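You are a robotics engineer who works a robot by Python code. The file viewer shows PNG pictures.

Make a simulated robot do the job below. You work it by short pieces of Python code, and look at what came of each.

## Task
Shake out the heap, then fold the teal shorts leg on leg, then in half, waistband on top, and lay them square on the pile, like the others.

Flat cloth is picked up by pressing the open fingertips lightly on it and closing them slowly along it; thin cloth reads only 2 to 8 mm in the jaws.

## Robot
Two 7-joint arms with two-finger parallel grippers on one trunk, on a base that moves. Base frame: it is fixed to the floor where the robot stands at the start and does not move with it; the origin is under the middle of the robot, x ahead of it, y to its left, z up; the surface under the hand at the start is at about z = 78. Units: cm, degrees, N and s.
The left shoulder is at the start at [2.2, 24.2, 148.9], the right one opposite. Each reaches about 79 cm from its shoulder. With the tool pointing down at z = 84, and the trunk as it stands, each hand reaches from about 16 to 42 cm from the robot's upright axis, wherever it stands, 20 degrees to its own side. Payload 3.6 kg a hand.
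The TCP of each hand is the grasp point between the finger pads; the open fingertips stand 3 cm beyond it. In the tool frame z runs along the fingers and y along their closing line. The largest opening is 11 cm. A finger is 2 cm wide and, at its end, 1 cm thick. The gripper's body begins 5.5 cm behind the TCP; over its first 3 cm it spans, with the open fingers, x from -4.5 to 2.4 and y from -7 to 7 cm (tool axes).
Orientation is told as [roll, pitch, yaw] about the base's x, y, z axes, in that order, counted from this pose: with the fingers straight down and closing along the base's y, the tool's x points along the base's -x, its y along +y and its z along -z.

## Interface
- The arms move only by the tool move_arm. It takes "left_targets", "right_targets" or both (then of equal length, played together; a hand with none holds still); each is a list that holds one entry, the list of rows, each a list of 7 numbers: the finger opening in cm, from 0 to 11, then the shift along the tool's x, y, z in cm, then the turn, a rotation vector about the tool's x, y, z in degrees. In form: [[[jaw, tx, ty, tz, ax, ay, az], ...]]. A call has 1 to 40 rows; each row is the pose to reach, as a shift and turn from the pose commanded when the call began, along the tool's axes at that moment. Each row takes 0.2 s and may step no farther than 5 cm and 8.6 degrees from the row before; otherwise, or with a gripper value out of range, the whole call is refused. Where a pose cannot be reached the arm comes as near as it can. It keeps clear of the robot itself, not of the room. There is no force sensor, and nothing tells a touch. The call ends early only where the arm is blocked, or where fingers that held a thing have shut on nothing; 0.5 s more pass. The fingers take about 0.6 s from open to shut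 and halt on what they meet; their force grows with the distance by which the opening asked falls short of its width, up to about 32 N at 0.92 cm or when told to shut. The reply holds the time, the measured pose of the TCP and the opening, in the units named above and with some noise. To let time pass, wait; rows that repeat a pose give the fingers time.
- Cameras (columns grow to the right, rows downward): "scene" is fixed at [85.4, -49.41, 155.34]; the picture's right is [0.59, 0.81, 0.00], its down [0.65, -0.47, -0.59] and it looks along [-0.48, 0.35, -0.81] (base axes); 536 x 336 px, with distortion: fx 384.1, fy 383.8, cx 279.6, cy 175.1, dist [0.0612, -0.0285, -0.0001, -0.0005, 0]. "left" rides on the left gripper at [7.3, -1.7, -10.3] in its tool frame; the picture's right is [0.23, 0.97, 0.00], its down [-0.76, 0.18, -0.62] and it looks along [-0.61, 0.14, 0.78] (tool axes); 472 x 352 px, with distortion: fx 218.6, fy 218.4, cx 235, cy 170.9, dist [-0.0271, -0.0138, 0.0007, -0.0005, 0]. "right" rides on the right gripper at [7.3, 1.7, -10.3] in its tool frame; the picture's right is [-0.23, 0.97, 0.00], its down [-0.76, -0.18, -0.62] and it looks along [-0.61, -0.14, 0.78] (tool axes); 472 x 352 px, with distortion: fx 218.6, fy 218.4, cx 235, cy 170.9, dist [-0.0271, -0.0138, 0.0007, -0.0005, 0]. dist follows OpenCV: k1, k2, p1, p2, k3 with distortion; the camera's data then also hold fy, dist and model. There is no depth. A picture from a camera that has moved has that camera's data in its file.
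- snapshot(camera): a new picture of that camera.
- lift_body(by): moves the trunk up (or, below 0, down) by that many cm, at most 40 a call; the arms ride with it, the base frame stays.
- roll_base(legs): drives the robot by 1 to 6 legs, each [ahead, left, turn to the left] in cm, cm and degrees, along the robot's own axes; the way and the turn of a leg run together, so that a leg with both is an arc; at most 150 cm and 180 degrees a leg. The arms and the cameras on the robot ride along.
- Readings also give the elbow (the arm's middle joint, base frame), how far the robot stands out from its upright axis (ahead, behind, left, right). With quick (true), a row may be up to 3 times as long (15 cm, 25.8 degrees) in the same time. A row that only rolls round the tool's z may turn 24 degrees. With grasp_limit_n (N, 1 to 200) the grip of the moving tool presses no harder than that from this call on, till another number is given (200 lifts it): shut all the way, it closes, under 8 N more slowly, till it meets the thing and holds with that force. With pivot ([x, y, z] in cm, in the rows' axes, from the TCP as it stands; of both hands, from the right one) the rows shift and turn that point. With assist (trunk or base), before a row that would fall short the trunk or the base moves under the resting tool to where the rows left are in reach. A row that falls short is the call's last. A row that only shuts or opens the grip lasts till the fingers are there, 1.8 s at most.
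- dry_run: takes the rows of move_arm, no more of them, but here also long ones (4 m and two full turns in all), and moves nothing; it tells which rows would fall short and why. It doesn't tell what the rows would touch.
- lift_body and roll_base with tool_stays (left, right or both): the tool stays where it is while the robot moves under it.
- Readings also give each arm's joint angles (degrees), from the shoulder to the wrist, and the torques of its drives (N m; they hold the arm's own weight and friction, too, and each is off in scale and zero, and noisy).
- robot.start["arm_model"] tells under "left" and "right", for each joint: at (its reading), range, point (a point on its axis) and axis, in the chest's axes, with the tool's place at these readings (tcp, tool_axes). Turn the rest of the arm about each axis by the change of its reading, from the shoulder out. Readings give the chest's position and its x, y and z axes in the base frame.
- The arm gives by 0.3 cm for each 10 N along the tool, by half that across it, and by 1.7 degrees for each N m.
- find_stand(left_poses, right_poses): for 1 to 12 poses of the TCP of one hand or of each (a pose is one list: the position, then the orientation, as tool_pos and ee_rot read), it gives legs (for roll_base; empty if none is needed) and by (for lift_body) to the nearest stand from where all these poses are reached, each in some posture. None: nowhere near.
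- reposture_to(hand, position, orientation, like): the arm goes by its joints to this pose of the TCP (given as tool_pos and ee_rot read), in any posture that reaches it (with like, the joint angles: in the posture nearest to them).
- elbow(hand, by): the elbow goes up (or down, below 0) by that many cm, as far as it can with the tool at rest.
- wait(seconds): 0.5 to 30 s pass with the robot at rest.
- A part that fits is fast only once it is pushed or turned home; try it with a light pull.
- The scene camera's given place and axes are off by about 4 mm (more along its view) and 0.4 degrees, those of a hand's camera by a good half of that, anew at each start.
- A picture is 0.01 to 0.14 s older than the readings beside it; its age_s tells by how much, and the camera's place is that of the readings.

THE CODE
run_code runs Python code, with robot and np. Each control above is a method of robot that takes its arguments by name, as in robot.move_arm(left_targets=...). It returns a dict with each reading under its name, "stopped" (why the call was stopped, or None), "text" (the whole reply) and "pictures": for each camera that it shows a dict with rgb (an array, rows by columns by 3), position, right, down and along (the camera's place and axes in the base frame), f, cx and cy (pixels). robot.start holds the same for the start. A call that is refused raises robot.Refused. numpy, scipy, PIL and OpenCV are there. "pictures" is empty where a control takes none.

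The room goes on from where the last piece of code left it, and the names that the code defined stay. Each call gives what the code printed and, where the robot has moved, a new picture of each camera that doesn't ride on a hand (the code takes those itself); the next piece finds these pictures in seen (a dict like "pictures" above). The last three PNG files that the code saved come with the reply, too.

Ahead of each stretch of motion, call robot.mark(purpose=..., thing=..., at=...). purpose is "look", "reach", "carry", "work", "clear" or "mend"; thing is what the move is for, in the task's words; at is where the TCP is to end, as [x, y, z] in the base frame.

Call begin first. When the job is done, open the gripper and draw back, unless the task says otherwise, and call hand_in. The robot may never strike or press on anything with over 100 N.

Request:
begin()

```text
The code runs in /workdir/runs/start0.
clock: 0.0
left_tool_pos: [40.87, 0.39, 110.29]
left_ee_rot: [-0.3, 0.4, -0.3]
left_opening: 11.0
left_joint angles: [27.1, -10.3, -33.4, 81.1, 61.3, -140.0, 90.3]
left_joint torques: [11.62, -5.86, 0.86, 6.18, 0.0, -0.01, 0.06]
left_elbow: [18.11, 17.0, 122.79]
right_tool_pos: [41.11, -39.77, 109.61]
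right_ee_rot: [-0.3, -0.2, -0.2]
right_opening: 11.0
right_joint angles: [40.1, 59.4, -57.9, 90.5, 93.5, -92.5, 54.5]
right_joint torques: [14.11, 5.8, 4.97, 1.88, 0.07, -0.09, 0.04]
right_elbow: [14.9, -49.8, 136.11]
trunk travel left (down, up): [-60.2, 16.1]
robot x, y, heading: [-0.22, -0.19, -0.1]
stands out: [47.0, 27.0, 30.0, 57.0]
chest position: [0.31, -0.03, 148.89]
chest axes: [[1.0, 0.0, -0.0071], [0.0, 1.0, 0.0002], [0.0071, -0.0002, 1.0]]
at 0 s; pictures: scene
```

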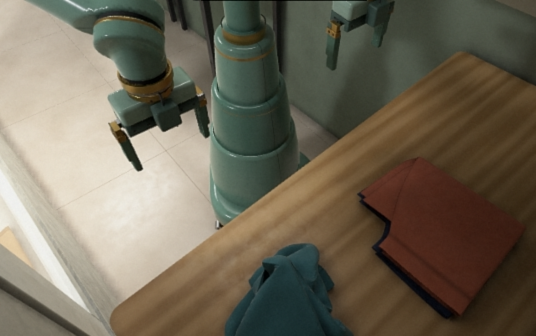

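```python
import numpy as np, cv2
from PIL import Image
print(robot.start.keys())
print(robot.start['arm_model'])
P={}
for c in ['scene','left','right']:
    r=robot.snapshot(camera=c)
    p=r['pictures'][c]; P[c]=p
    print(c,{k:v for k,v in p.items() if k!='rgb'})
    Image.fromarray(p['rgb']).resize((p['rgb'].shape[1]*2,p['rgb'].shape[0]*2),Image.LANCZOS).save(f'{c}.png')
```

```text
dict_keys(['stopped', 'text', 'clock', 'left_tool_pos', 'left_ee_rot', 'left_opening', 'left_joint angles', 'left_joint torques', 'left_elbow', 'right_tool_pos', 'right_ee_rot', 'right_opening', 'right_joint angles', 'right_joint torques', 'right_elbow', 'trunk travel left (down, up)', 'robot x, y, heading', 'stands out', 'chest position', 'chest axes', 'pictures', 'arm_model'])
{'left': {'at': [27.09, -10.34, -33.42, 81.1, 61.31, -139.98, 90.28], 'range': [[-66.0, 170.0], [-23.0, 147.0], [-147.0, 147.0], [2.0, 144.0], [-164.0, 164.0], [-164.0, 164.0], [-172.0, 172.0]], 'point': [[1.95, 17.4, 0.02], [1.95, 24.2, 0.02], [6.14, 22.52, -8.18], [17.97, 17.02, -25.94], [25.94, 11.56, -25.65], [40.8, 0.53, -19.25], [40.8, 0.5, -24.75]], 'axis': [[0.0, -1.0, 0.0002], [0.8902, 0.0001, 0.4556], [-0.4482, 0.1796, 0.8757], [-0.5585, -0.8211, -0.1175], [-0.7589, 0.563, -0.3272], [-0.8661, 0.0114, 0.4998], [-0.0004, 0.005, 1.0]], 'slides': [False, False, False, False, False, False, False], 'tcp': [40.81, 0.44, -38.25], 'tool_axes': [[-1.0, 0.0054, -0.0004], [0.0054, 1.0, -0.005], [0.0004, -0.005, -1.0]]}, 'right': {'at': [40.14, 59.44, -57.91, 90.54, 93.49, -92.46, 54.54], 'range': [[-66.0, 170.0], [-23.0, 147.0], [-147.0, 147.0], [2.0, 144.0], [-164.0, 164.0], [-164.0, 164.0], [-172.0, 172.0]], 'point': [[1.95, -17.34, 0.03], [1.95, -24.14, 0.03], [5.02, -32.2, -3.6], [14.73, -49.75, -12.71], [23.76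, -48.21, -15.8], [40.87, -39.61, -19.93], [40.93, -39.64, -25.43]], 'axis': [[0.0, -1.0, 0.0002], [-0.7642, -0.0001, -0.645], [0.3279, -0.8612, -0.3884], [0.3523, -0.2699, 0.8961], [0.8734, 0.4388, -0.2112], [0.7089, -0.507, -0.4903], [0.0103, -0.005, -0.9999]], 'slides': [False, False, False, False, False, False, False], 'tcp': [41.07, -39.71, -38.93], 'tool_axes': [[-0.9999, 0.0031, -0.0103], [0.0031, 1.0, -0.005], [0.0103, -0.005, -0.9999]]}}
scene {'position': array([ 85.4 , -49.41, 155.34]), 'right': array([0.5863, 0.8101, 0.    ]), 'down': array([ 0.6521, -0.472 , -0.5932]), 'along': array([-0.4805,  0.3478, -0.805 ]), 'f': 384.1, 'cx': 279.6, 'cy': 175.1, 'fy': 383.8, 'dist': array([ 0.0612, -0.0285, -0.0001, -0.0005,  0.    ]), 'model': 'radial', 'age_s': 0.042}
left {'position': array([ 33.75,  -1.21, 120.73]), 'right': array([-0.2215,  0.9751, -0.0017]), 'down': array([0.7679, 0.1754, 0.616 ]), 'along': array([ 0.601 ,  0.1351, -0.7878]), 'f': 218.6, 'cx': 235.0, 'cy': 170.9, 'fy': 218.4, 'dist': array([-0.0271, -0.0138,  0.0007, -0.0005,  0.    ]), 'model': 'radial', 'age_s': 0.045}
right {'position': array([ 33.8 , -38.11, 119.9 ]), 'right': array([ 0.2309,  0.9729, -0.0033]), 'down': array([ 0.7602, -0.1783,  0.6247]), 'along': array([ 0.6072, -0.1469, -0.7809]), 'f': 218.6, 'cx': 235.0, 'cy': 170.9, 'fy': 218.4, 'dist': array([-0.0271, -0.0138,  0.0007, -0.0005,  0.    ]), 'model': 'radial', 'age_s': 0.031}
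at 0 s; pictures: scene.png, left.png, right.png
```

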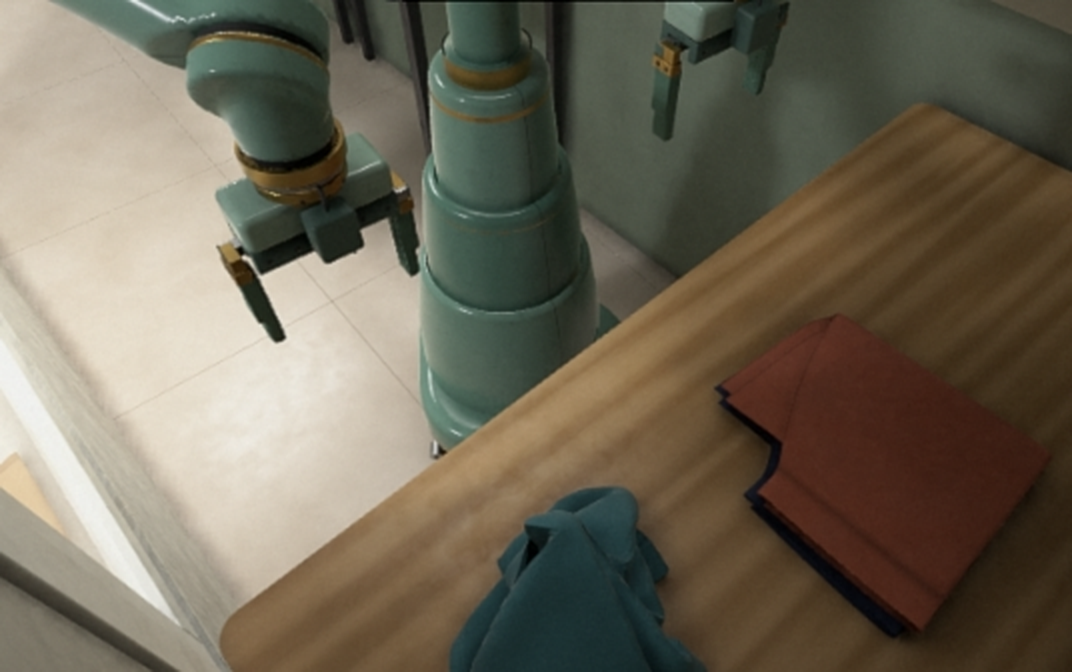

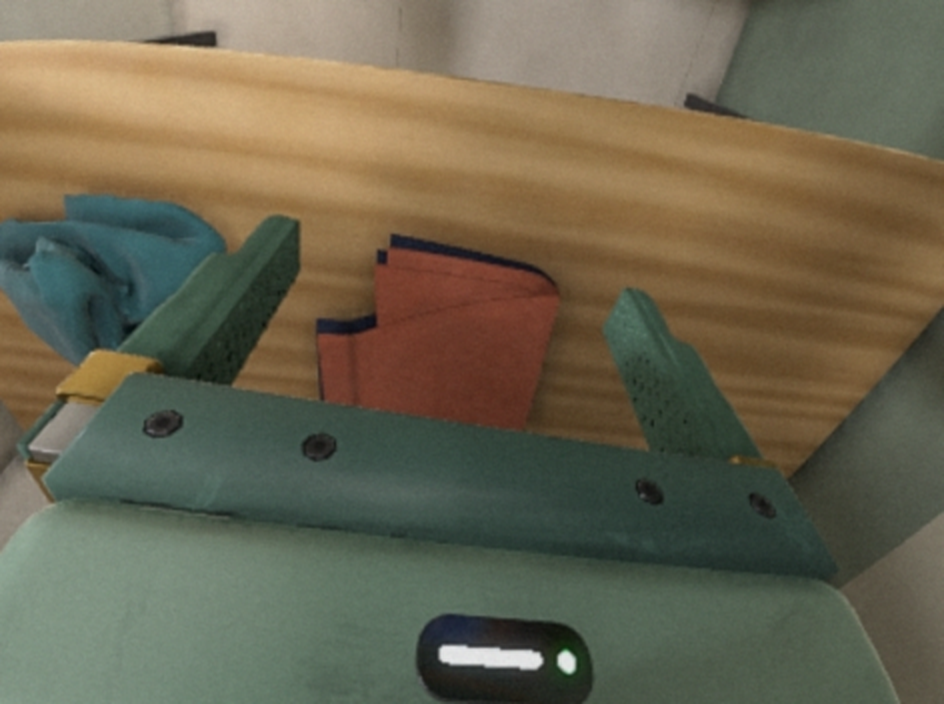

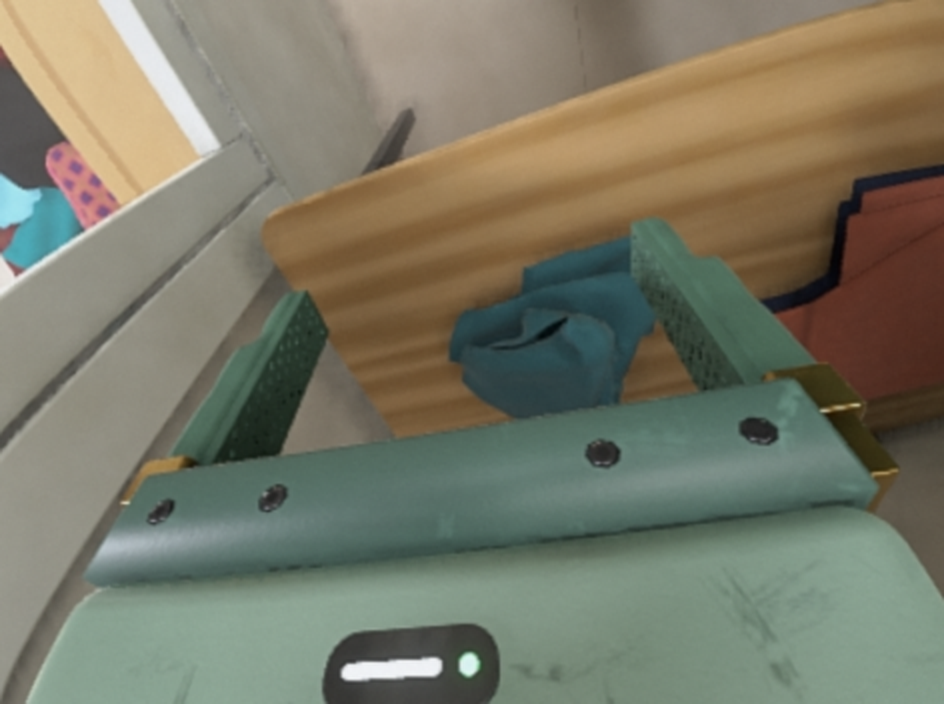

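```python
from scipy.spatial.transform import Rotation as Rot
def camR(p): return np.array([p['right'],p['down'],p['along']])
def K(p): return np.array([[p['f'],0,p['cx']],[0,p.get('fy',p['f']),p['cy']],[0,0,1.]])
def proj(p,X):
    X=np.asarray(X,float).reshape(-1,3)
    c=(X-p['position'])@camR(p).T
    x=c[:,0]/c[:,2];y=c[:,1]/c[:,2]
    k1,k2,p1,p2,k3=p['dist']
    r2=x*x+y*y
    s=1+k1*r2+k2*r2**2+k3*r2**3
    xd=x*s+2*p1*x*y+p2*(r2+2*x*x); yd=y*s+p1*(r2+2*y*y)+2*p2*x*y
    u=p['f']*xd+p['cx']; v=p['fy']*yd+p['cy']
    bad=(c[:,2]<=0)|(r2>2.6)
    u[bad]=-1e4;v[bad]=-1e4
    return np.stack([u,v],1)
def ray(p,u,v):
    n=cv2.undistortPoints(np.array([[[u,v]]],float),K(p),np.array(p['dist']))[0,0]
    d=camR(p).T@np.array([n[0],n[1],1.]); return d/np.linalg.norm(d)
def onz(p,u,v,z=78):
    d=ray(p,u,v); t=(z-p['position'][2])/d[2]; return p['position']+t*d
def tri(*obs):
    A=np.zeros((3,3));b=np.zeros(3)
    for p,u,v in obs:
        d=ray(p,u,v);M=np.eye(3)-np.outer(d,d);A+=M;b+=M@p['position']
    X=np.linalg.solve(A,b)
    return X,[np.linalg.norm(np.cross(X-p['position'],ray(p,u,v))) for p,u,v in obs]
def top(p,z=78,x0=15,x1=100,y0=-80,y1=60,s=8,grid=True,gain=1.0):
    # picture: up = +x, left = +y
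    xs=x1-np.arange(int((x1-x0)*s))/s; ys=y1-np.arange(int((y1-y0)*s))/s
    Y,X=np.meshgrid(ys,xs)
    uv=proj(p,np.stack([X.ravel(),Y.ravel(),np.full(X.size,z)],1)).astype(np.float32)
    im=cv2.remap(p['rgb'],uv[:,0].reshape(X.shape),uv[:,1].reshape(X.shape),cv2.INTER_CUBIC)
    im=np.clip(im.astype(float)*gain,0,255).astype(np.uint8)
    if grid:
        o=im.copy()
        for x in range(int(np.ceil(x0/10))*10,int(x1)+1,10):
            r=int((x1-x)*s);cv2.line(o,(0,r),(im.shape[1],r),(255,255,255),1)
        for y in range(int(np.ceil(y0/10))*10,int(y1)+1,10):
            c=int((y1-y)*s);cv2.line(o,(c,0),(c,im.shape[0]),(255,255,255),1)
        im=cv2.addWeighted(o,.3,im,.7,0)
        for x in range(int(np.ceil(x0/10))*10,int(x1)+1,10):
            cv2.putText(im,str(x),(2,int((x1-x)*s)-2),0,.45,(255,255,0),1)
        for y in range(int(np.ceil(y0/10))*10,int(y1)+1,10):
            cv2.putText(im,str(y),(int((y1-y)*s)+2,12),0,.45,(255,255,0),1)
    return im
def save(n,im): Image.fromarray(im).save(n+'.png')
P0=dict(P)
for c in P: save('t'+c,top(P[c],gain=1.5 if c=='scene' else 1))
print(tri((P['scene'],836/2,314/2),(P['left'],557/2,291/2)))
print(tri((P['scene'],716/2,388/2),(P['left'],392/2,235/2),(P['right'],855/2,180/2)))
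print(tri((P['scene'],746/2,496/2),(P['left'],317/2,320/2)))
print(tri((P['scene'],222/2,632/2),(P['right'],264/2,222/2)))
```

```text
(array([56.14639563, 13.84921895, 80.12913231]), [np.float64(0.49250814837573037), np.float64(0.4925081483757347)])
(array([54.85160052, -4.68664355, 78.15656455]), [np.float64(0.5327858696877843), np.float64(0.5959174989815422), np.float64(0.3577089901340359)])
(array([ 67.09777428, -11.91397731,  78.67564803]), [np.float64(0.5638718867858941), np.float64(0.5638718867858772)])
(array([ 46.85925036, -62.98661042,  76.94049915]), [np.float64(0.3742706099887145), np.float64(0.374270609988698)])
at 0 s; pictures: tscene.png, tleft.png, tright.png
```

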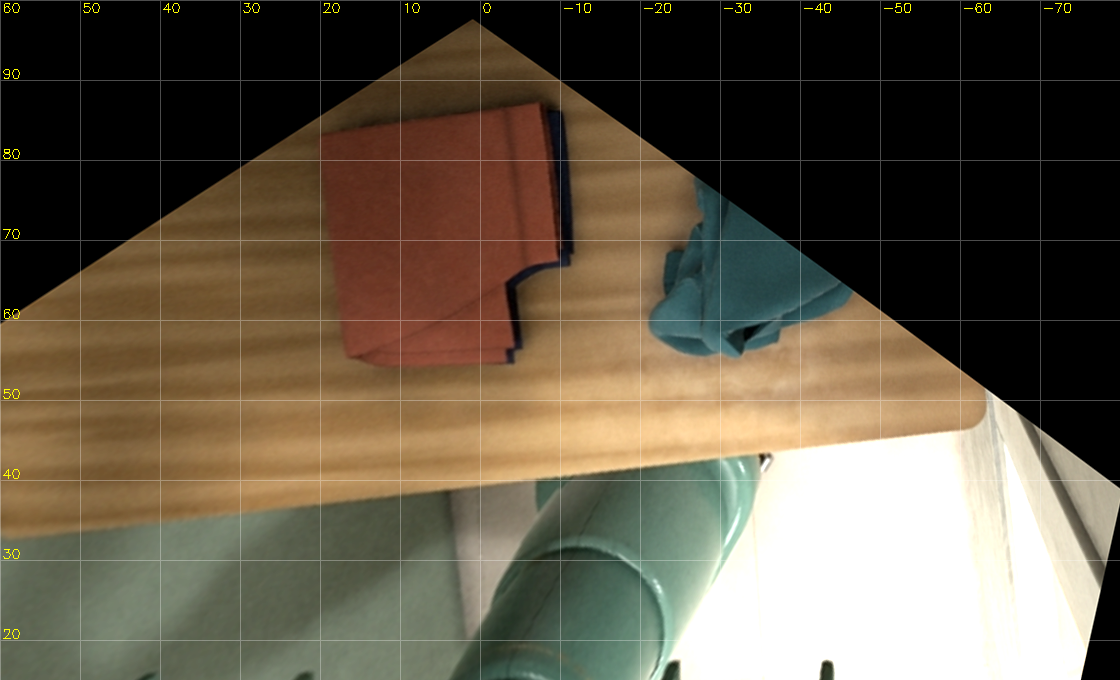

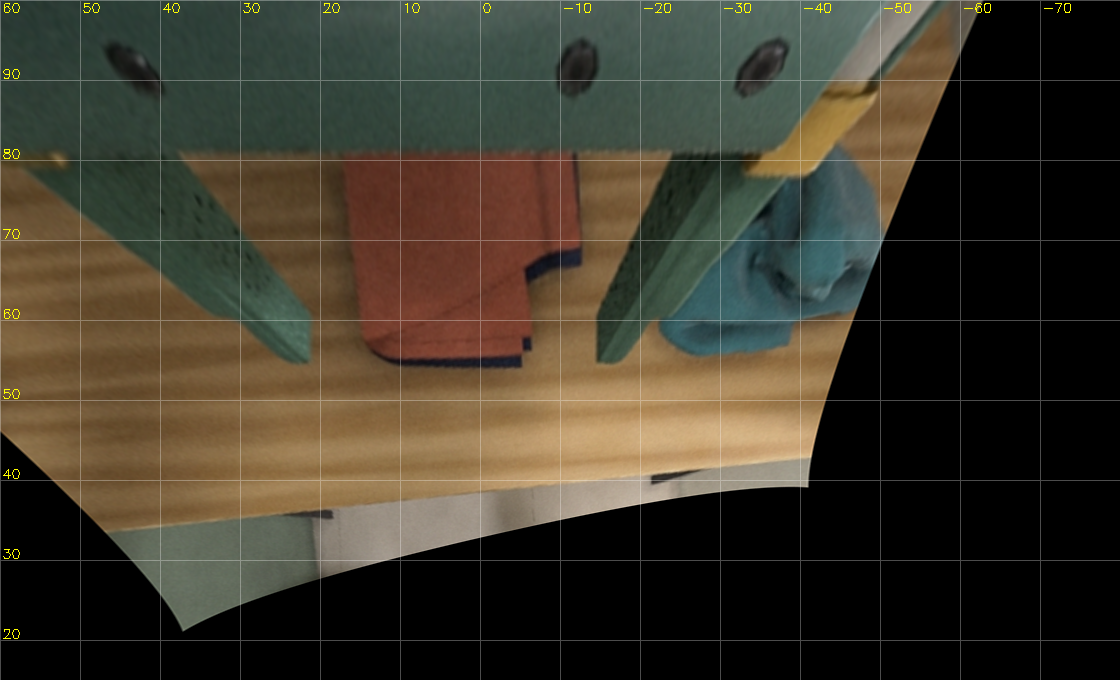

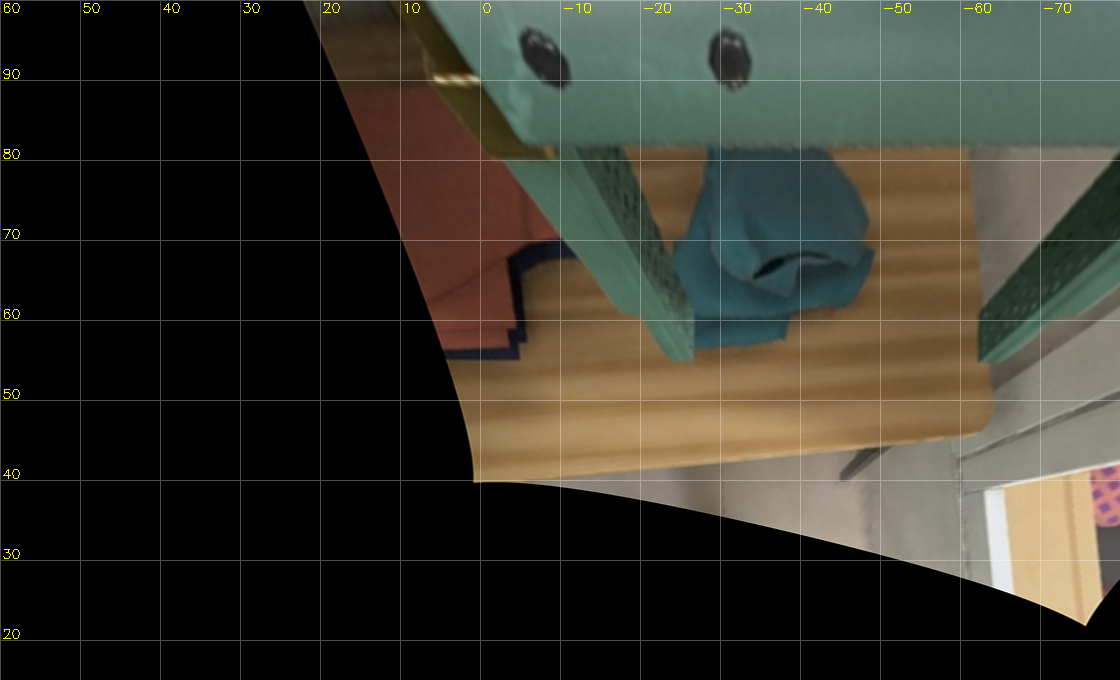

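```python
def zoom(p,box,f=5,gain=1.0,gamma=1.0):
    u0,v0,u1,v1=box
    im=p['rgb'][v0:v1,u0:u1].astype(float)/255
    im=np.clip((im*gain),0,1)**gamma
    im=(im*255).astype(np.uint8)
    return cv2.resize(im,None,fx=f,fy=f,interpolation=cv2.INTER_CUBIC)
def avgshot(c,n=6):
    ps=[robot.snapshot(camera=c)['pictures'][c] for i in range(n)]
    p=dict(ps[-1]); p['rgb']=np.mean([q['rgb'].astype(float) for q in ps],0).round().astype(np.uint8)
    for k in ['position','right','down','along']: p[k]=np.mean([q[k] for q in ps],0)
    return p
for c in P0: P0[c]=avgshot(c)
save('a',zoom(P0['scene'],(210,140,536,336),4,2.0,0.9))
save('b',zoom(P0['right'],(210,100,350,220),7,1.8))
save('c',zoom(P0['left'],(0,85,290,220),4,1.5))
for uv in [(0,130),(110,325),(290,105),(340,138)]: print(uv,onz(P0['scene'],*uv,0))
for uv in [(145,100),(100,20),(140,150)]: print('r',uv,onz(P0['right'],*uv,0))
print(robot.find_stand(right_poses=[[68,-36,85,0,0,0]]))
print(robot.find_stand(right_poses=[[85,-36,81,0,0,0]]))
print(robot.find_stand(right_poses=[[95,-55,81,0,-30,0]],left_poses=[[95,-15,81,0,-30,0]]))
```

```text
(0, 130) [-119.37849311  -85.94584398    0.        ]
(110, 325) [ 12.51927913 -77.19560759   0.        ]
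(290, 105) [-44.66837289  52.17707326   0.        ]
(340, 138) [-8.36920429 58.71700077  0.        ]
r (145, 100) [ 6.57450491e+01 -9.80955161e+01  1.42108547e-14]
r (100, 20) [  25.30686823 -100.86220095    0.        ]
r (140, 150) [  95.63488036 -117.33770217    0.        ]
{'stopped': None, 'text': 'legs: [[15.0, -7.5, 0.0]]\nby: -30.0', 'legs': [[15.0, -7.5, 0.0]], 'by': -30.0, 'pictures': {}}
{'stopped': None, 'text': 'legs: [[22.5, -7.5, 0.0], [0.0, 0.0, 15.0]]\nby: -40.0', 'legs': [[22.5, -7.5, 0.0], [0.0, 0.0, 15.0]], 'by': -40.0, 'pictures': {}}
{'stopped': None, 'text': 'legs: [[30.0, -30.0, 0.0]]\nby: -30.0', 'legs': [[30.0, -30.0, 0.0]], 'by': -30.0, 'pictures': {}}
at 0 s; pictures: scene, a.png, b.png, c.png
```

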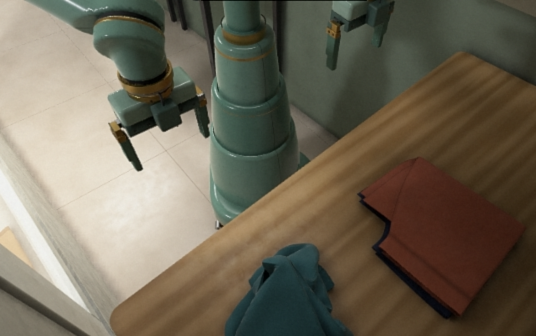

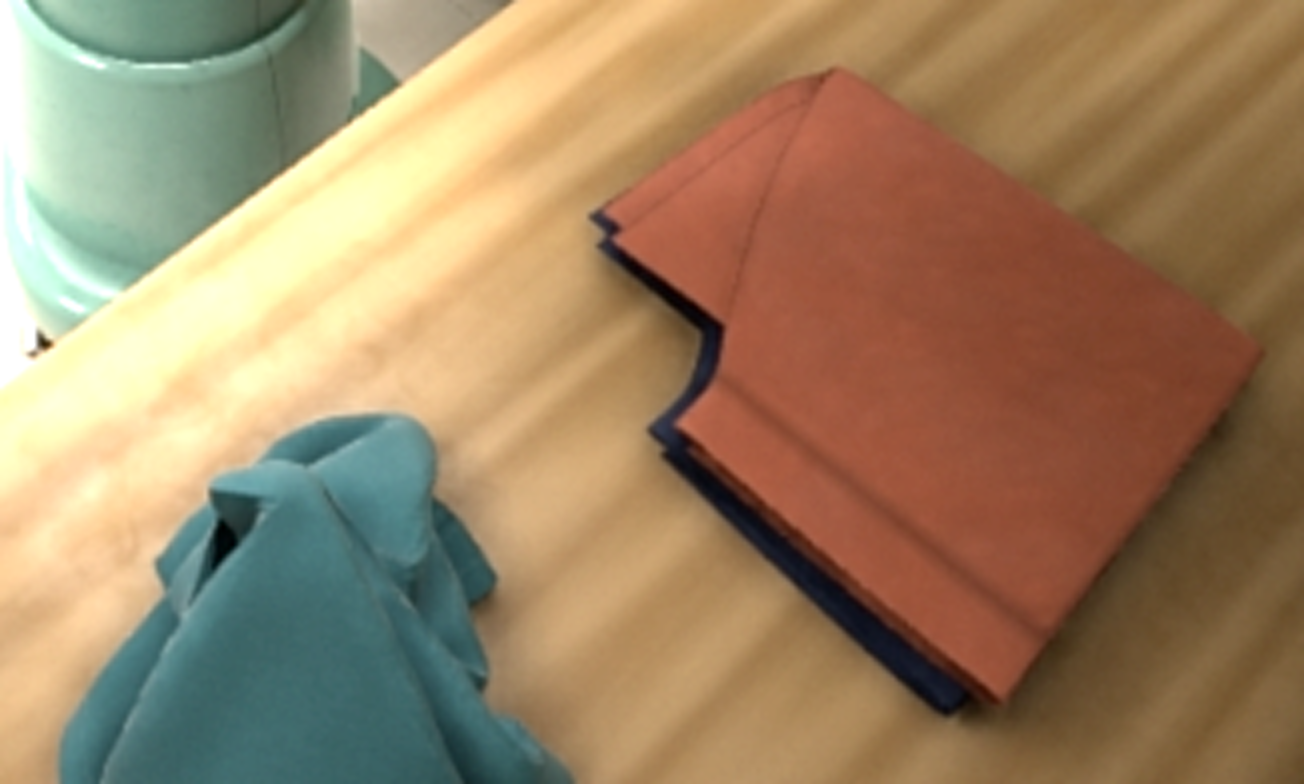

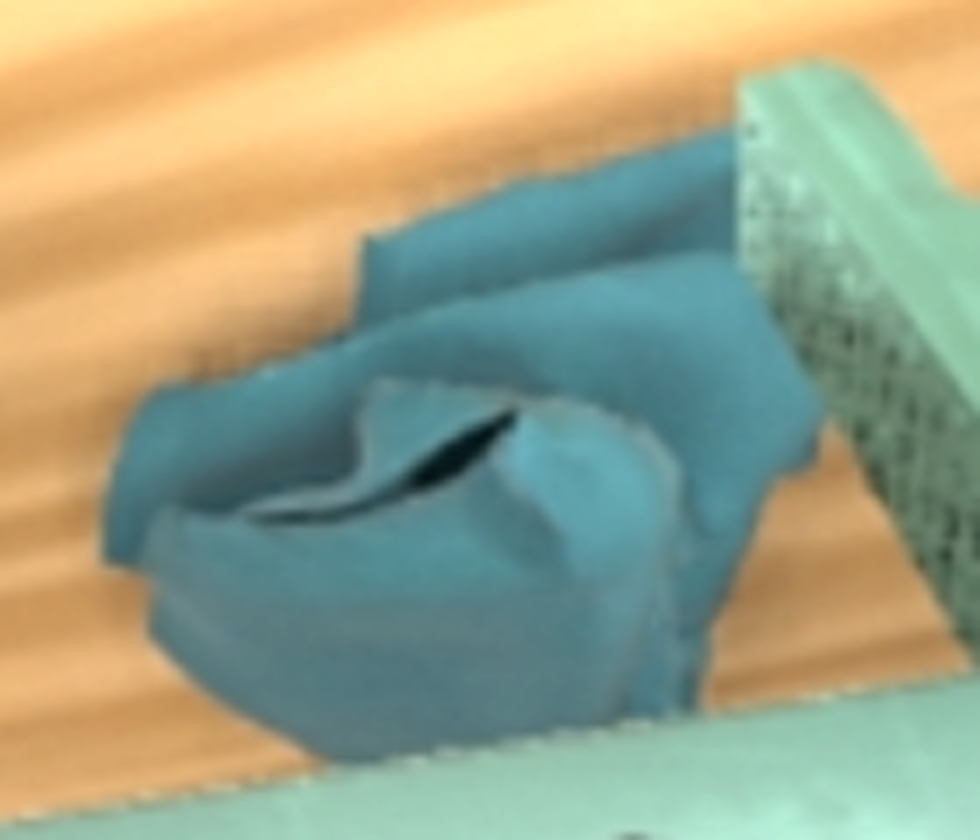

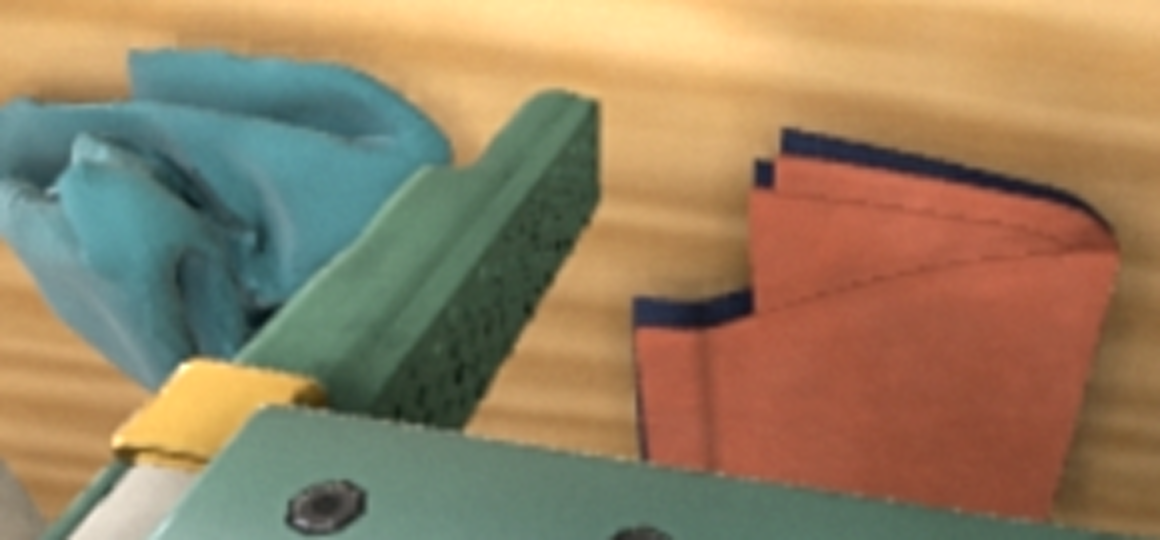

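```python
save('a',zoom(P0['scene'],(0,100,260,336),4,1.0,1.0))
save('b',zoom(P0['right'],(0,0,260,300),4,1.2))
save('c',top(P0['scene'],z=0,x0=-130,x1=60,y0=-130,y1=90,s=5))
```

```text
at 0 s; pictures: a.png, b.png, c.png
```

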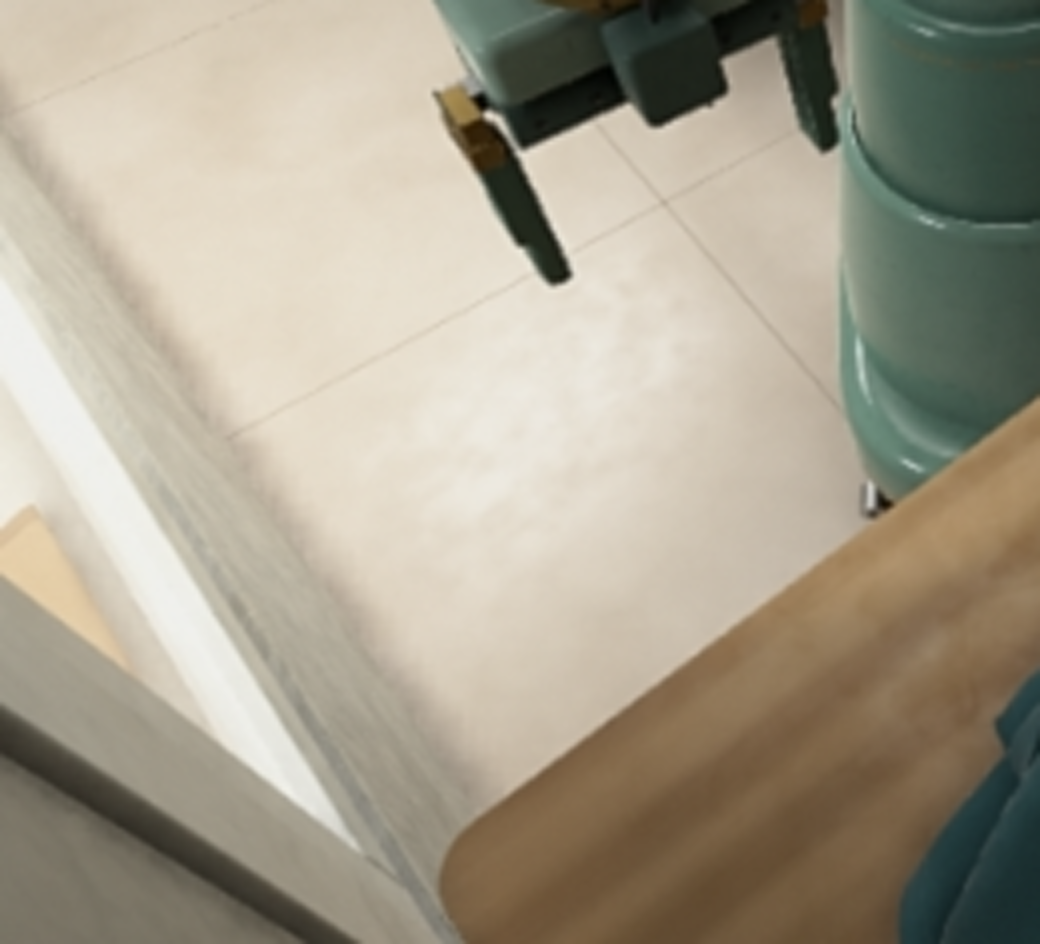

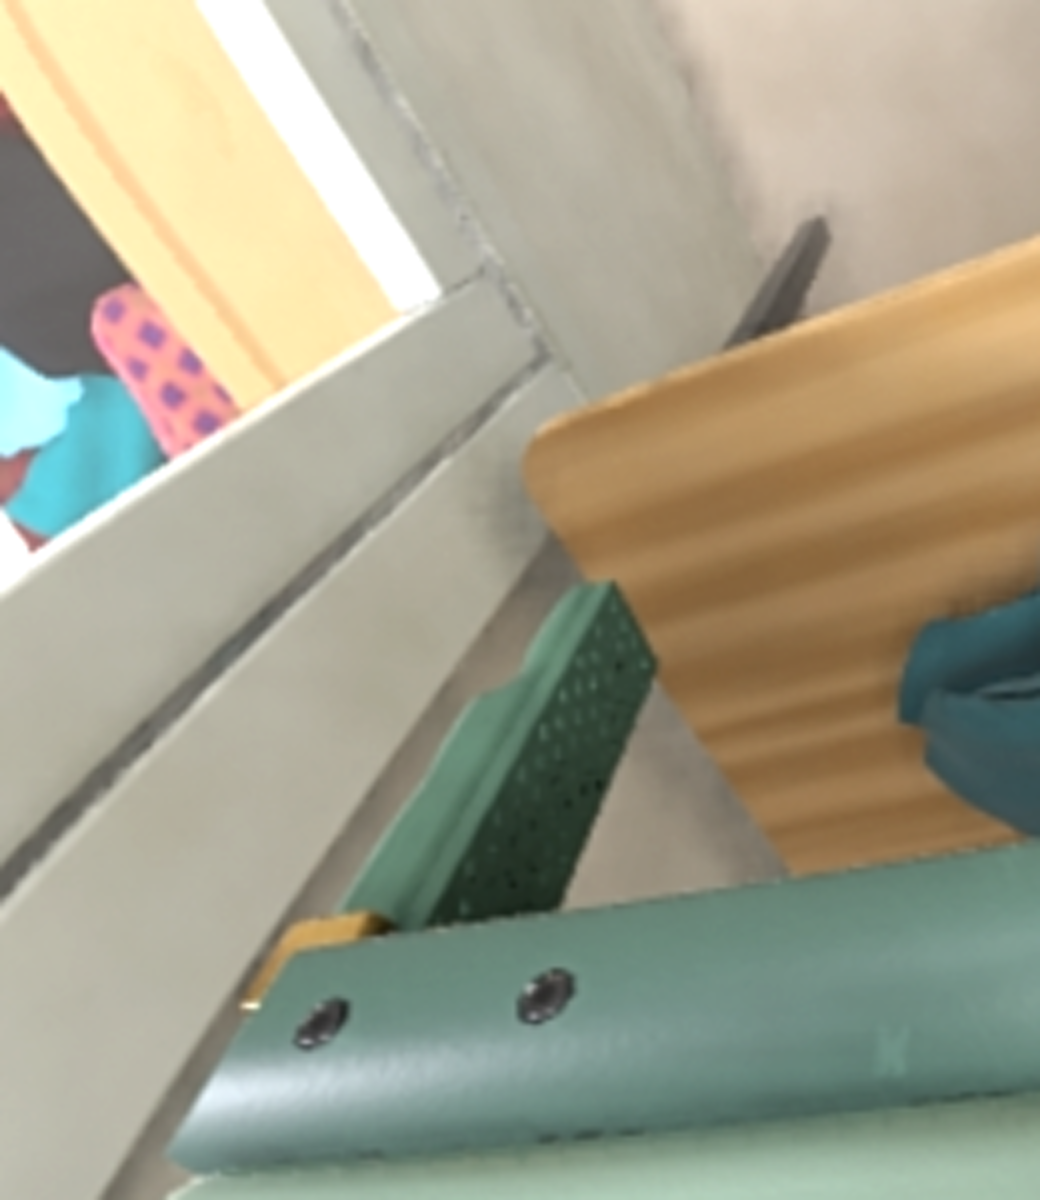

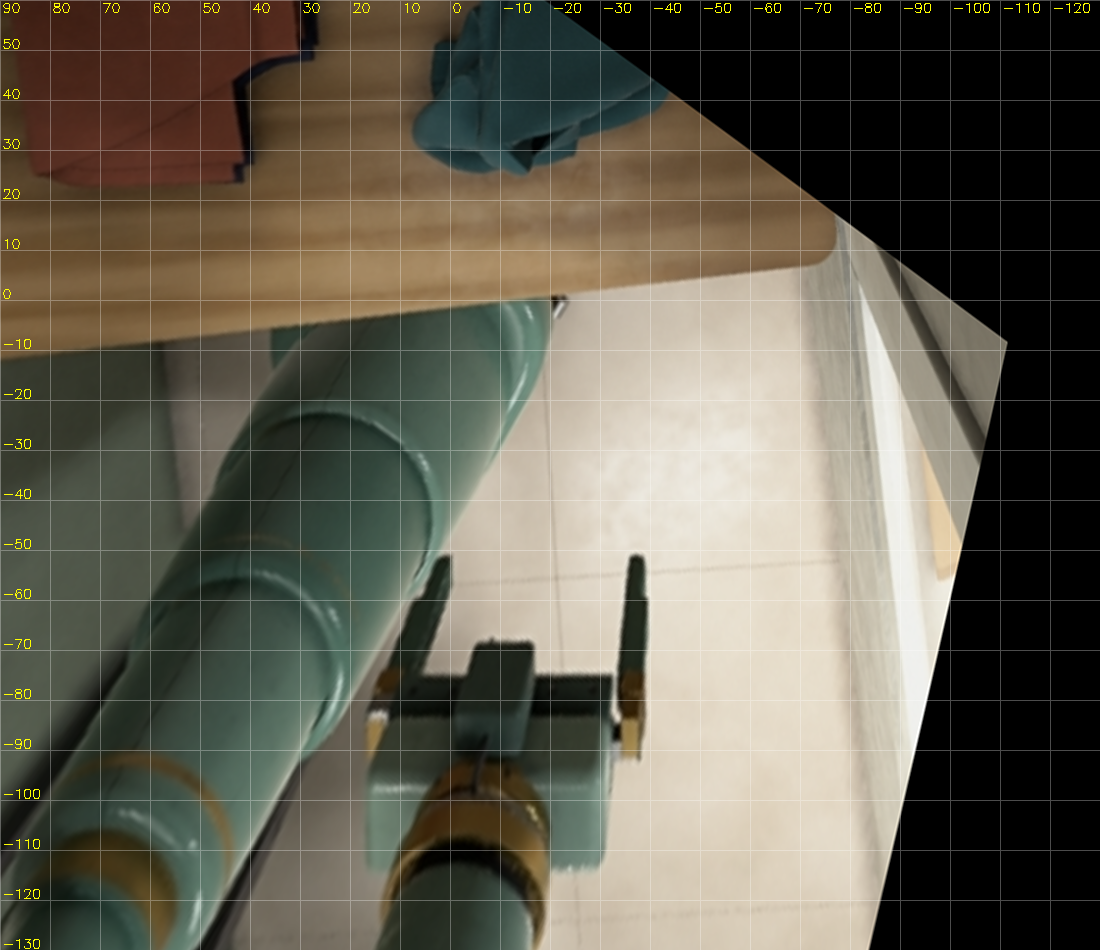

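```python
AM=robot.start['arm_model']
R0=np.diag([-1.,1,-1])
def Rrpy(r,p,y): return Rot.from_euler('xyz',[r,p,y],degrees=True).as_matrix()@R0
def rpy(R): return Rot.from_matrix(R@R0.T).as_euler('xyz',degrees=True)
def fk(h,q):
    m=AM[h];R=np.eye(3);t=np.zeros(3);pts=[];axs=[]
    for i in range(7):
        a=np.array(m['axis'][i]);a=a/np.linalg.norm(a);p=np.array(m['point'][i])
        pts.append(R@p+t);axs.append(R@a)
        Ri=Rot.from_rotvec(a*np.radians(q[i]-m['at'][i])).as_matrix()
        t=t+R@(p-Ri@p);R=R@Ri
    return R@np.array(m['tcp'])+t,R@np.array(m['tool_axes']).T,np.array(pts),np.array(axs)
for h in AM:
    p,R,pts,ax=fk(h,AM[h]['at']);print(h,np.linalg.norm(pts[3]-pts[1]),np.linalg.norm(pts[5]-pts[3]),np.linalg.norm(p-pts[5]))
    print(np.round(fk(h,np.zeros(7))[2],1),np.round(fk(h,np.zeros(7))[0],1),np.round(fk(h,np.zeros(7))[3],2))
TH=np.radians(6.3)
RT=Rot.from_euler('z',TH).as_matrix()
def T2B(p): return RT@np.asarray(p,float)
def B2T(p): return RT.T@np.asarray(p,float)
def onplane(p,u,v,n,d):
    r=ray(p,u,v);t=(d-n@p['position'])/(n@r);return p['position']+t*r
print('cab floor',B2T(onz(P0['scene'],230/4,100+438/4,0)),B2T(onz(P0['right'],690/4,80/4,0)))
X,e=tri((P0['scene'],365/4,100+852/4),(P0['right'],442/4,292/4));print('frame corner',B2T(X),e)
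for uv in [(100/4,1195/4),(555/4,540/4),(0,880/4),(0,590/4)]: print(uv,B2T(onplane(P0['right'],*uv,RT[:,1],-70.5)))
print('table',B2T(onz(P0['scene'],460,52)),B2T(onz(P0['scene'],535,86)),B2T(onz(P0['scene'],300,168)),B2T(onz(P0['scene'],120,305)),B2T(onz(P0['right'],790/4,872/4)),B2T(onz(P0['right'],550/4,530/4)))
print('table L',B2T(onz(P0['left'],470,152)),B2T(onz(P0['left'],397,238)))
print('leg',B2T(onz(P0['right'],820/4,225/4,0)),B2T(onz(P0['left'],107,19,0)),B2T(onz(P0['left'],345,50,0)))
print(robot.dry_run(right_targets=[[[11,-5,0,0,0,0,0],[11,-10,0,0,0,0,0],[11,-20,0,0,0,0,0]]]))
```

```text
left 31.338704504175027 28.946245006908928 19.0002157882483
[[  2.   17.4   0. ]
 [  2.   24.2   0. ]
 [  1.9  24.2  -9.3]
 [  4.9  24.2 -31.2]
 [  2.   24.2 -40.4]
 [  2.   24.2 -60. ]
 [  2.   24.2 -65.5]] [  2.   24.2 -79. ] [[ 0.   -1.    0.  ]
 [ 1.    0.    0.  ]
 [-0.    0.    1.  ]
 [-0.   -1.    0.  ]
 [-0.    0.    1.  ]
 [-0.   -0.87  0.5 ]
 [-0.    0.    1.  ]]
right 31.329029668982727 28.952505936447018 19.001315743916262
[[  2.  -17.3   0. ]
 [  1.9 -24.1   0. ]
 [  2.  -24.1  -9.3]
 [  4.9 -24.1 -31.2]
 [  2.  -24.1 -40.4]
 [  2.  -24.1 -60. ]
 [  2.  -24.1 -65.5]] [  2.  -24.2 -79. ] [[ 0.   -1.    0.  ]
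 [-1.    0.   -0.  ]
 [ 0.   -0.   -1.  ]
 [-0.   -1.    0.  ]
 [ 0.   -0.   -1.  ]
 [ 0.   -0.87 -0.5 ]
 [ 0.   -0.   -1.  ]]
cab floor [-59.77748474 -71.1772541    0.        ] [ 26.40835333 -71.37157167   0.        ]
frame corner [ 32.30735092 -71.46801719  69.41587173] [np.float64(0.4757191004469898), np.float64(0.4757191004469865)]
(25.0, 298.75) [ 44.52363357 -70.5        111.58497531]
(138.75, 135.0) [ 45.01026025 -70.5         76.39498026]
(0, 220.0) [ 37.49515208 -70.5        106.47388211]
(0, 147.5) [ 32.1545427  -70.5        100.38206749]
table [39.76405704 55.66019453 78.        ] [63.56960417 57.29301847 78.        ] [ 39.06039936 -14.86898425  78.        ] [ 39.71142034 -65.03832325  78.        ] [ 74.11752816 -69.55023186  78.        ] [ 43.81833425 -69.32676986  78.        ]
table L [54.07572955 55.53648259 78.        ] [88.85303302 56.26383104 78.        ]
leg [ 45.63346014 -63.67215175   0.        ] [ 44.7986869  -63.66760657   0.        ] [4.51653608e+01 5.12103063e+01 1.42108547e-14]
{'stopped': None, 'text': 'right hand would fall short: row 3 (row 3: the arm is stretched; short by 4.1 cm and 0.0 degrees; the last pose is in reach with the trunk moved by -15.0 cm; with assist the robot looks for a place from which the rows are in reach)', 'right hand would fall short': 'row 3 (row 3: the arm is stretched; short by 4.1 cm and 0.0 degrees; the last pose is in reach with the trunk moved by -15.0 cm; with assist the robot looks for a place from which the rows are in reach)', 'pictures': {}}
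at 0 s; pictures: scene
```

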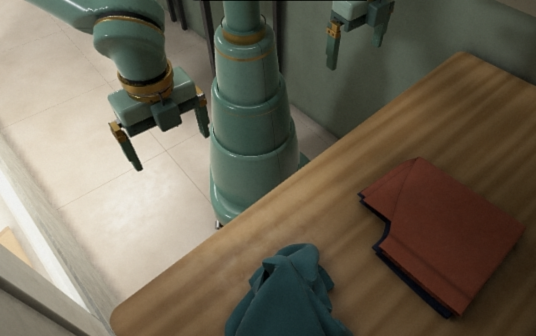

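```python
def st(r):
    global last
    last=r
    print('stopped',r['stopped'],'t',r.get('clock'))
    for h in ['left','right']:
        if h+'_tool_pos' in r:
            R=RT.T@Rrpy(*r[h+'_ee_rot'])
            print(h,'T',np.round(B2T(r[h+'_tool_pos']),1),'rpyT',np.round(rpy(R),1),'open',r[h+'_opening'],'q',r[h+'_joint angles'],'elbT',np.round(B2T(r[h+'_elbow']),1))
    b=r.get('robot x, y, heading')
    if b is not None: print('baseT',np.round(B2T([b[0],b[1],0])[:2],1),round(b[2]-6.3,1),'chest',r['chest position'],'out',r['stands out'])
def TP(p):
    q=dict(p)
    for k in ['position','right','down','along']: q[k]=B2T(p[k])
    return q
def shot(c,n=4): return TP(avgshot(c,n))
robot.mark(purpose='reach',thing='heap of teal shorts',at=[59,-41,110])
r=robot.roll_base(legs=[[14,-6,6.4]])
st(r)
P1={c:shot(c) for c in ['scene','left','right']}
save('a',zoom(P1['right'],(0,0,472,260),3,1.3))
save('b',zoom(P1['left'],(0,0,472,260),3,1.2))
save('c',top(P1['right'],x0=35,x1=105,y0=-80,y1=0,s=12,gain=1.5))
```

```text
stopped None t 3.2
left T [ 54.7  -6.1 110.3] rpyT [-0.2  0.4 -0.1] open 11.0 q [29.6, -6.9, -38.3, 81.1, 66.7, -138.5, 93.9] elbT [ 33.1  11.9 123.2]
right T [ 55.2 -46.2 109.6] rpyT [-0.3 -0.2  0.1] open 11.0 q [40.2, 59.4, -57.9, 90.5, 93.5, -92.5, 54.5] elbT [ 29.1 -56.4 136.1]
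baseT [13.8 -6.7] -0.1 chest [14.84, -5.12, 148.91] out [47.0, 31.0, 30.0, 57.0]
at 3 s; pictures: scene, a.png, b.png, c.png
```

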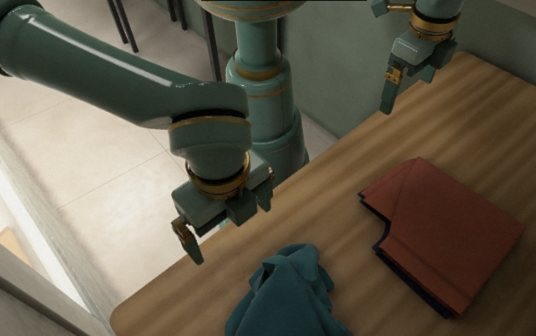

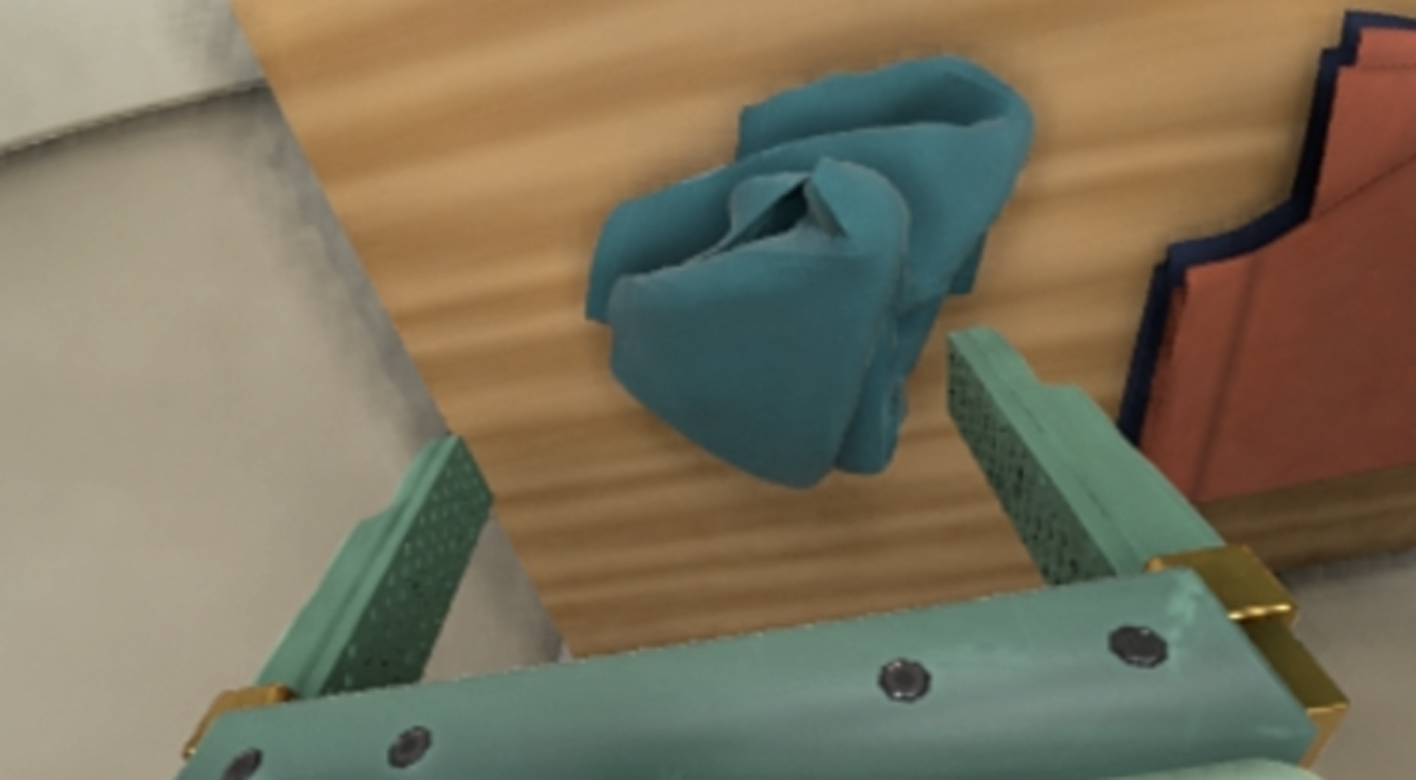

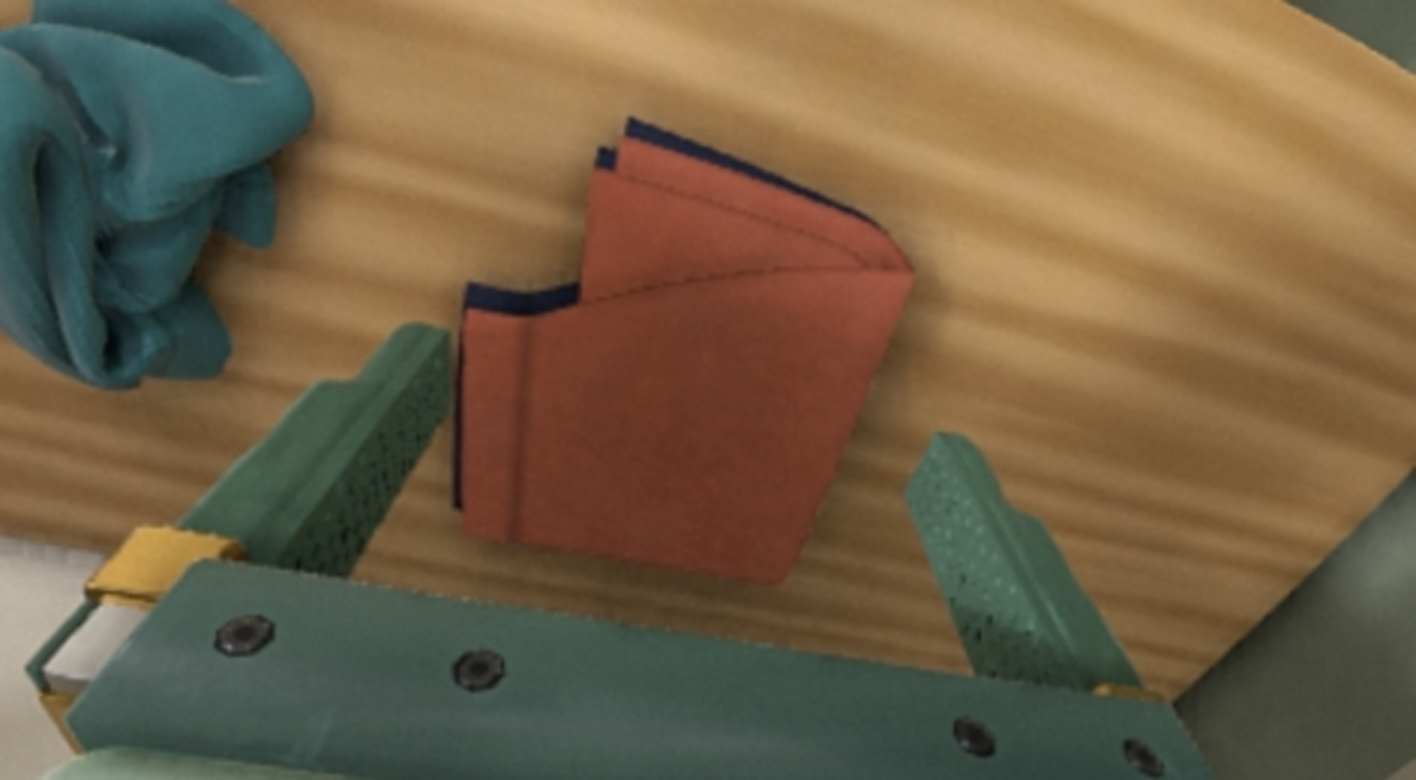

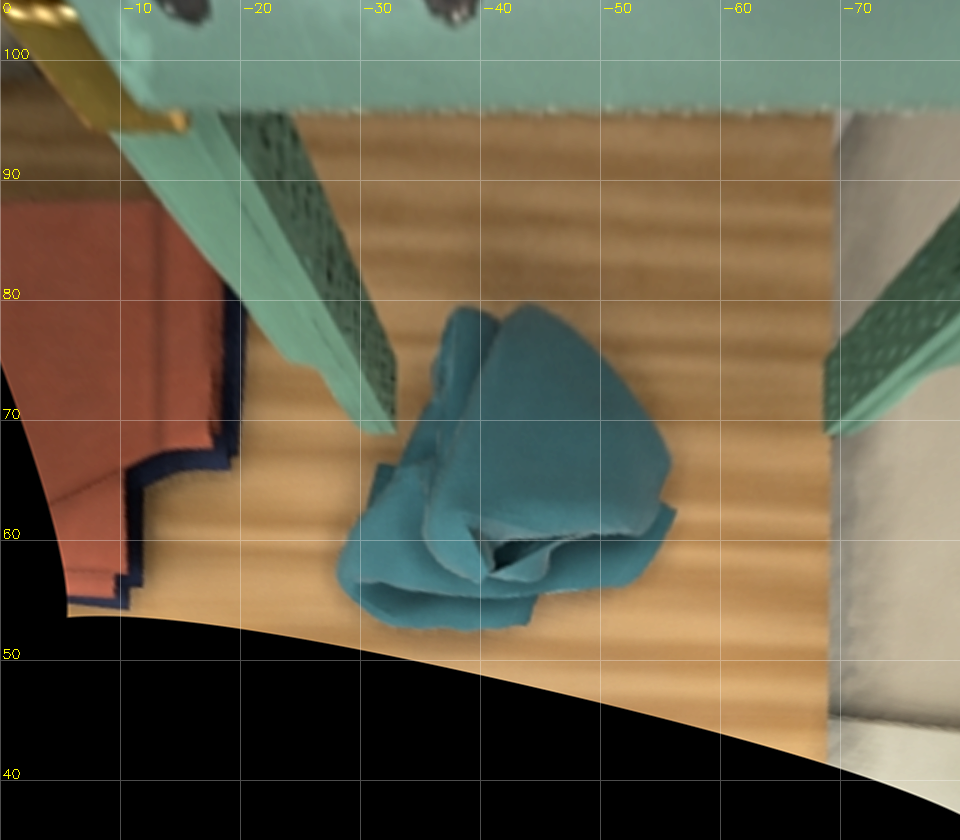

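```python
def enh(p,box,f=6,lo=None,hi=None):
    u0,v0,u1,v1=box
    im=p['rgb'][v0:v1,u0:u1].astype(float)
    g=im[...,1]*.5+im[...,2]*.5
    m=(im[...,2]>im[...,0]+8)
    if lo is None: lo,hi=np.percentile(g[m],[1,99.7])
    g=np.clip((g-lo)/(hi-lo),0,1)
    o=np.stack([g,g,g],-1)*255
    o[~m]=o[~m]*np.array([1,.7,.5])
    return cv2.resize(o.astype(np.uint8),None,fx=f,fy=f,interpolation=cv2.INTER_CUBIC)
P1={c:shot(c,12) for c in ['scene','left','right']}
save('a',enh(P1['right'],(185,10,355,175),6))
save('b',enh(P1['left'],(0,0,120,140),7))
save('c',enh(P1['scene'],(215,232,365,336),7))
print('far',onz(P1['left'],5,538/3),onz(P1['right'],1320/3,570/3))
def S(u,v): return (P1['scene'],210+u/4,140+v/4)
def L(u,v): return (P1['left'],u/3,v/3)
def Rr(u,v): return (P1['right'],u/3,v/3)
print('fold near',tri(S(836,68),L(914,271)))
print('fold far',tri(S(1264,350),L(783,584)))
print('waist far',tri(S(1003,705),L(462,537)))
print('waist near',tri(S(680,425),L(466,311),Rr(1187,270)))
print('hem',tri(S(606,208),L(620,141),Rr(1361,29)))
print('navy hem',tri(S(589,215),L(629,118),Rr(1347,12)))
print('navy waist',tri(S(649,430),L(469,283),Rr(1169,247)))
```

```text
far [ 97.05588868 -60.31723418  78.        ] [99.60709215  1.01477563 78.        ]
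fold near (array([57.51618189,  7.83682516, 80.29356112]), [np.float64(0.36960896714793967), np.float64(0.3696089671479402)])
fold far (array([84.58077135,  7.8510284 , 80.6588463 ]), [np.float64(0.4567591891589418), np.float64(0.45675918915893854)])
waist far (array([ 85.53684674, -18.89052139,  80.6280765 ]), [np.float64(0.5269148736420342), np.float64(0.5269148736420453)])
waist near (array([ 66.52817988, -18.86987113,  80.47490294]), [np.float64(0.6183792082234962), np.float64(0.5999926425433924), np.float64(0.344742042057532)])
hem (array([ 54.79464975, -10.82932563,  80.06013743]), [np.float64(0.5334773881116245), np.float64(0.4829659089215326), np.float64(0.31909196262724276)])
navy hem (array([ 53.93036322, -10.71061932,  78.43849725]), [np.float64(0.35562745997775985), np.float64(0.5857219576797477), np.float64(0.384616333182961)])
navy waist (array([ 65.40587672, -19.27912441,  78.78353017]), [np.float64(0.4539130835493806), np.float64(0.6162729560250512), np.float64(0.43583367998617245)])
at 3 s; pictures: a.png, b.png, c.png
```

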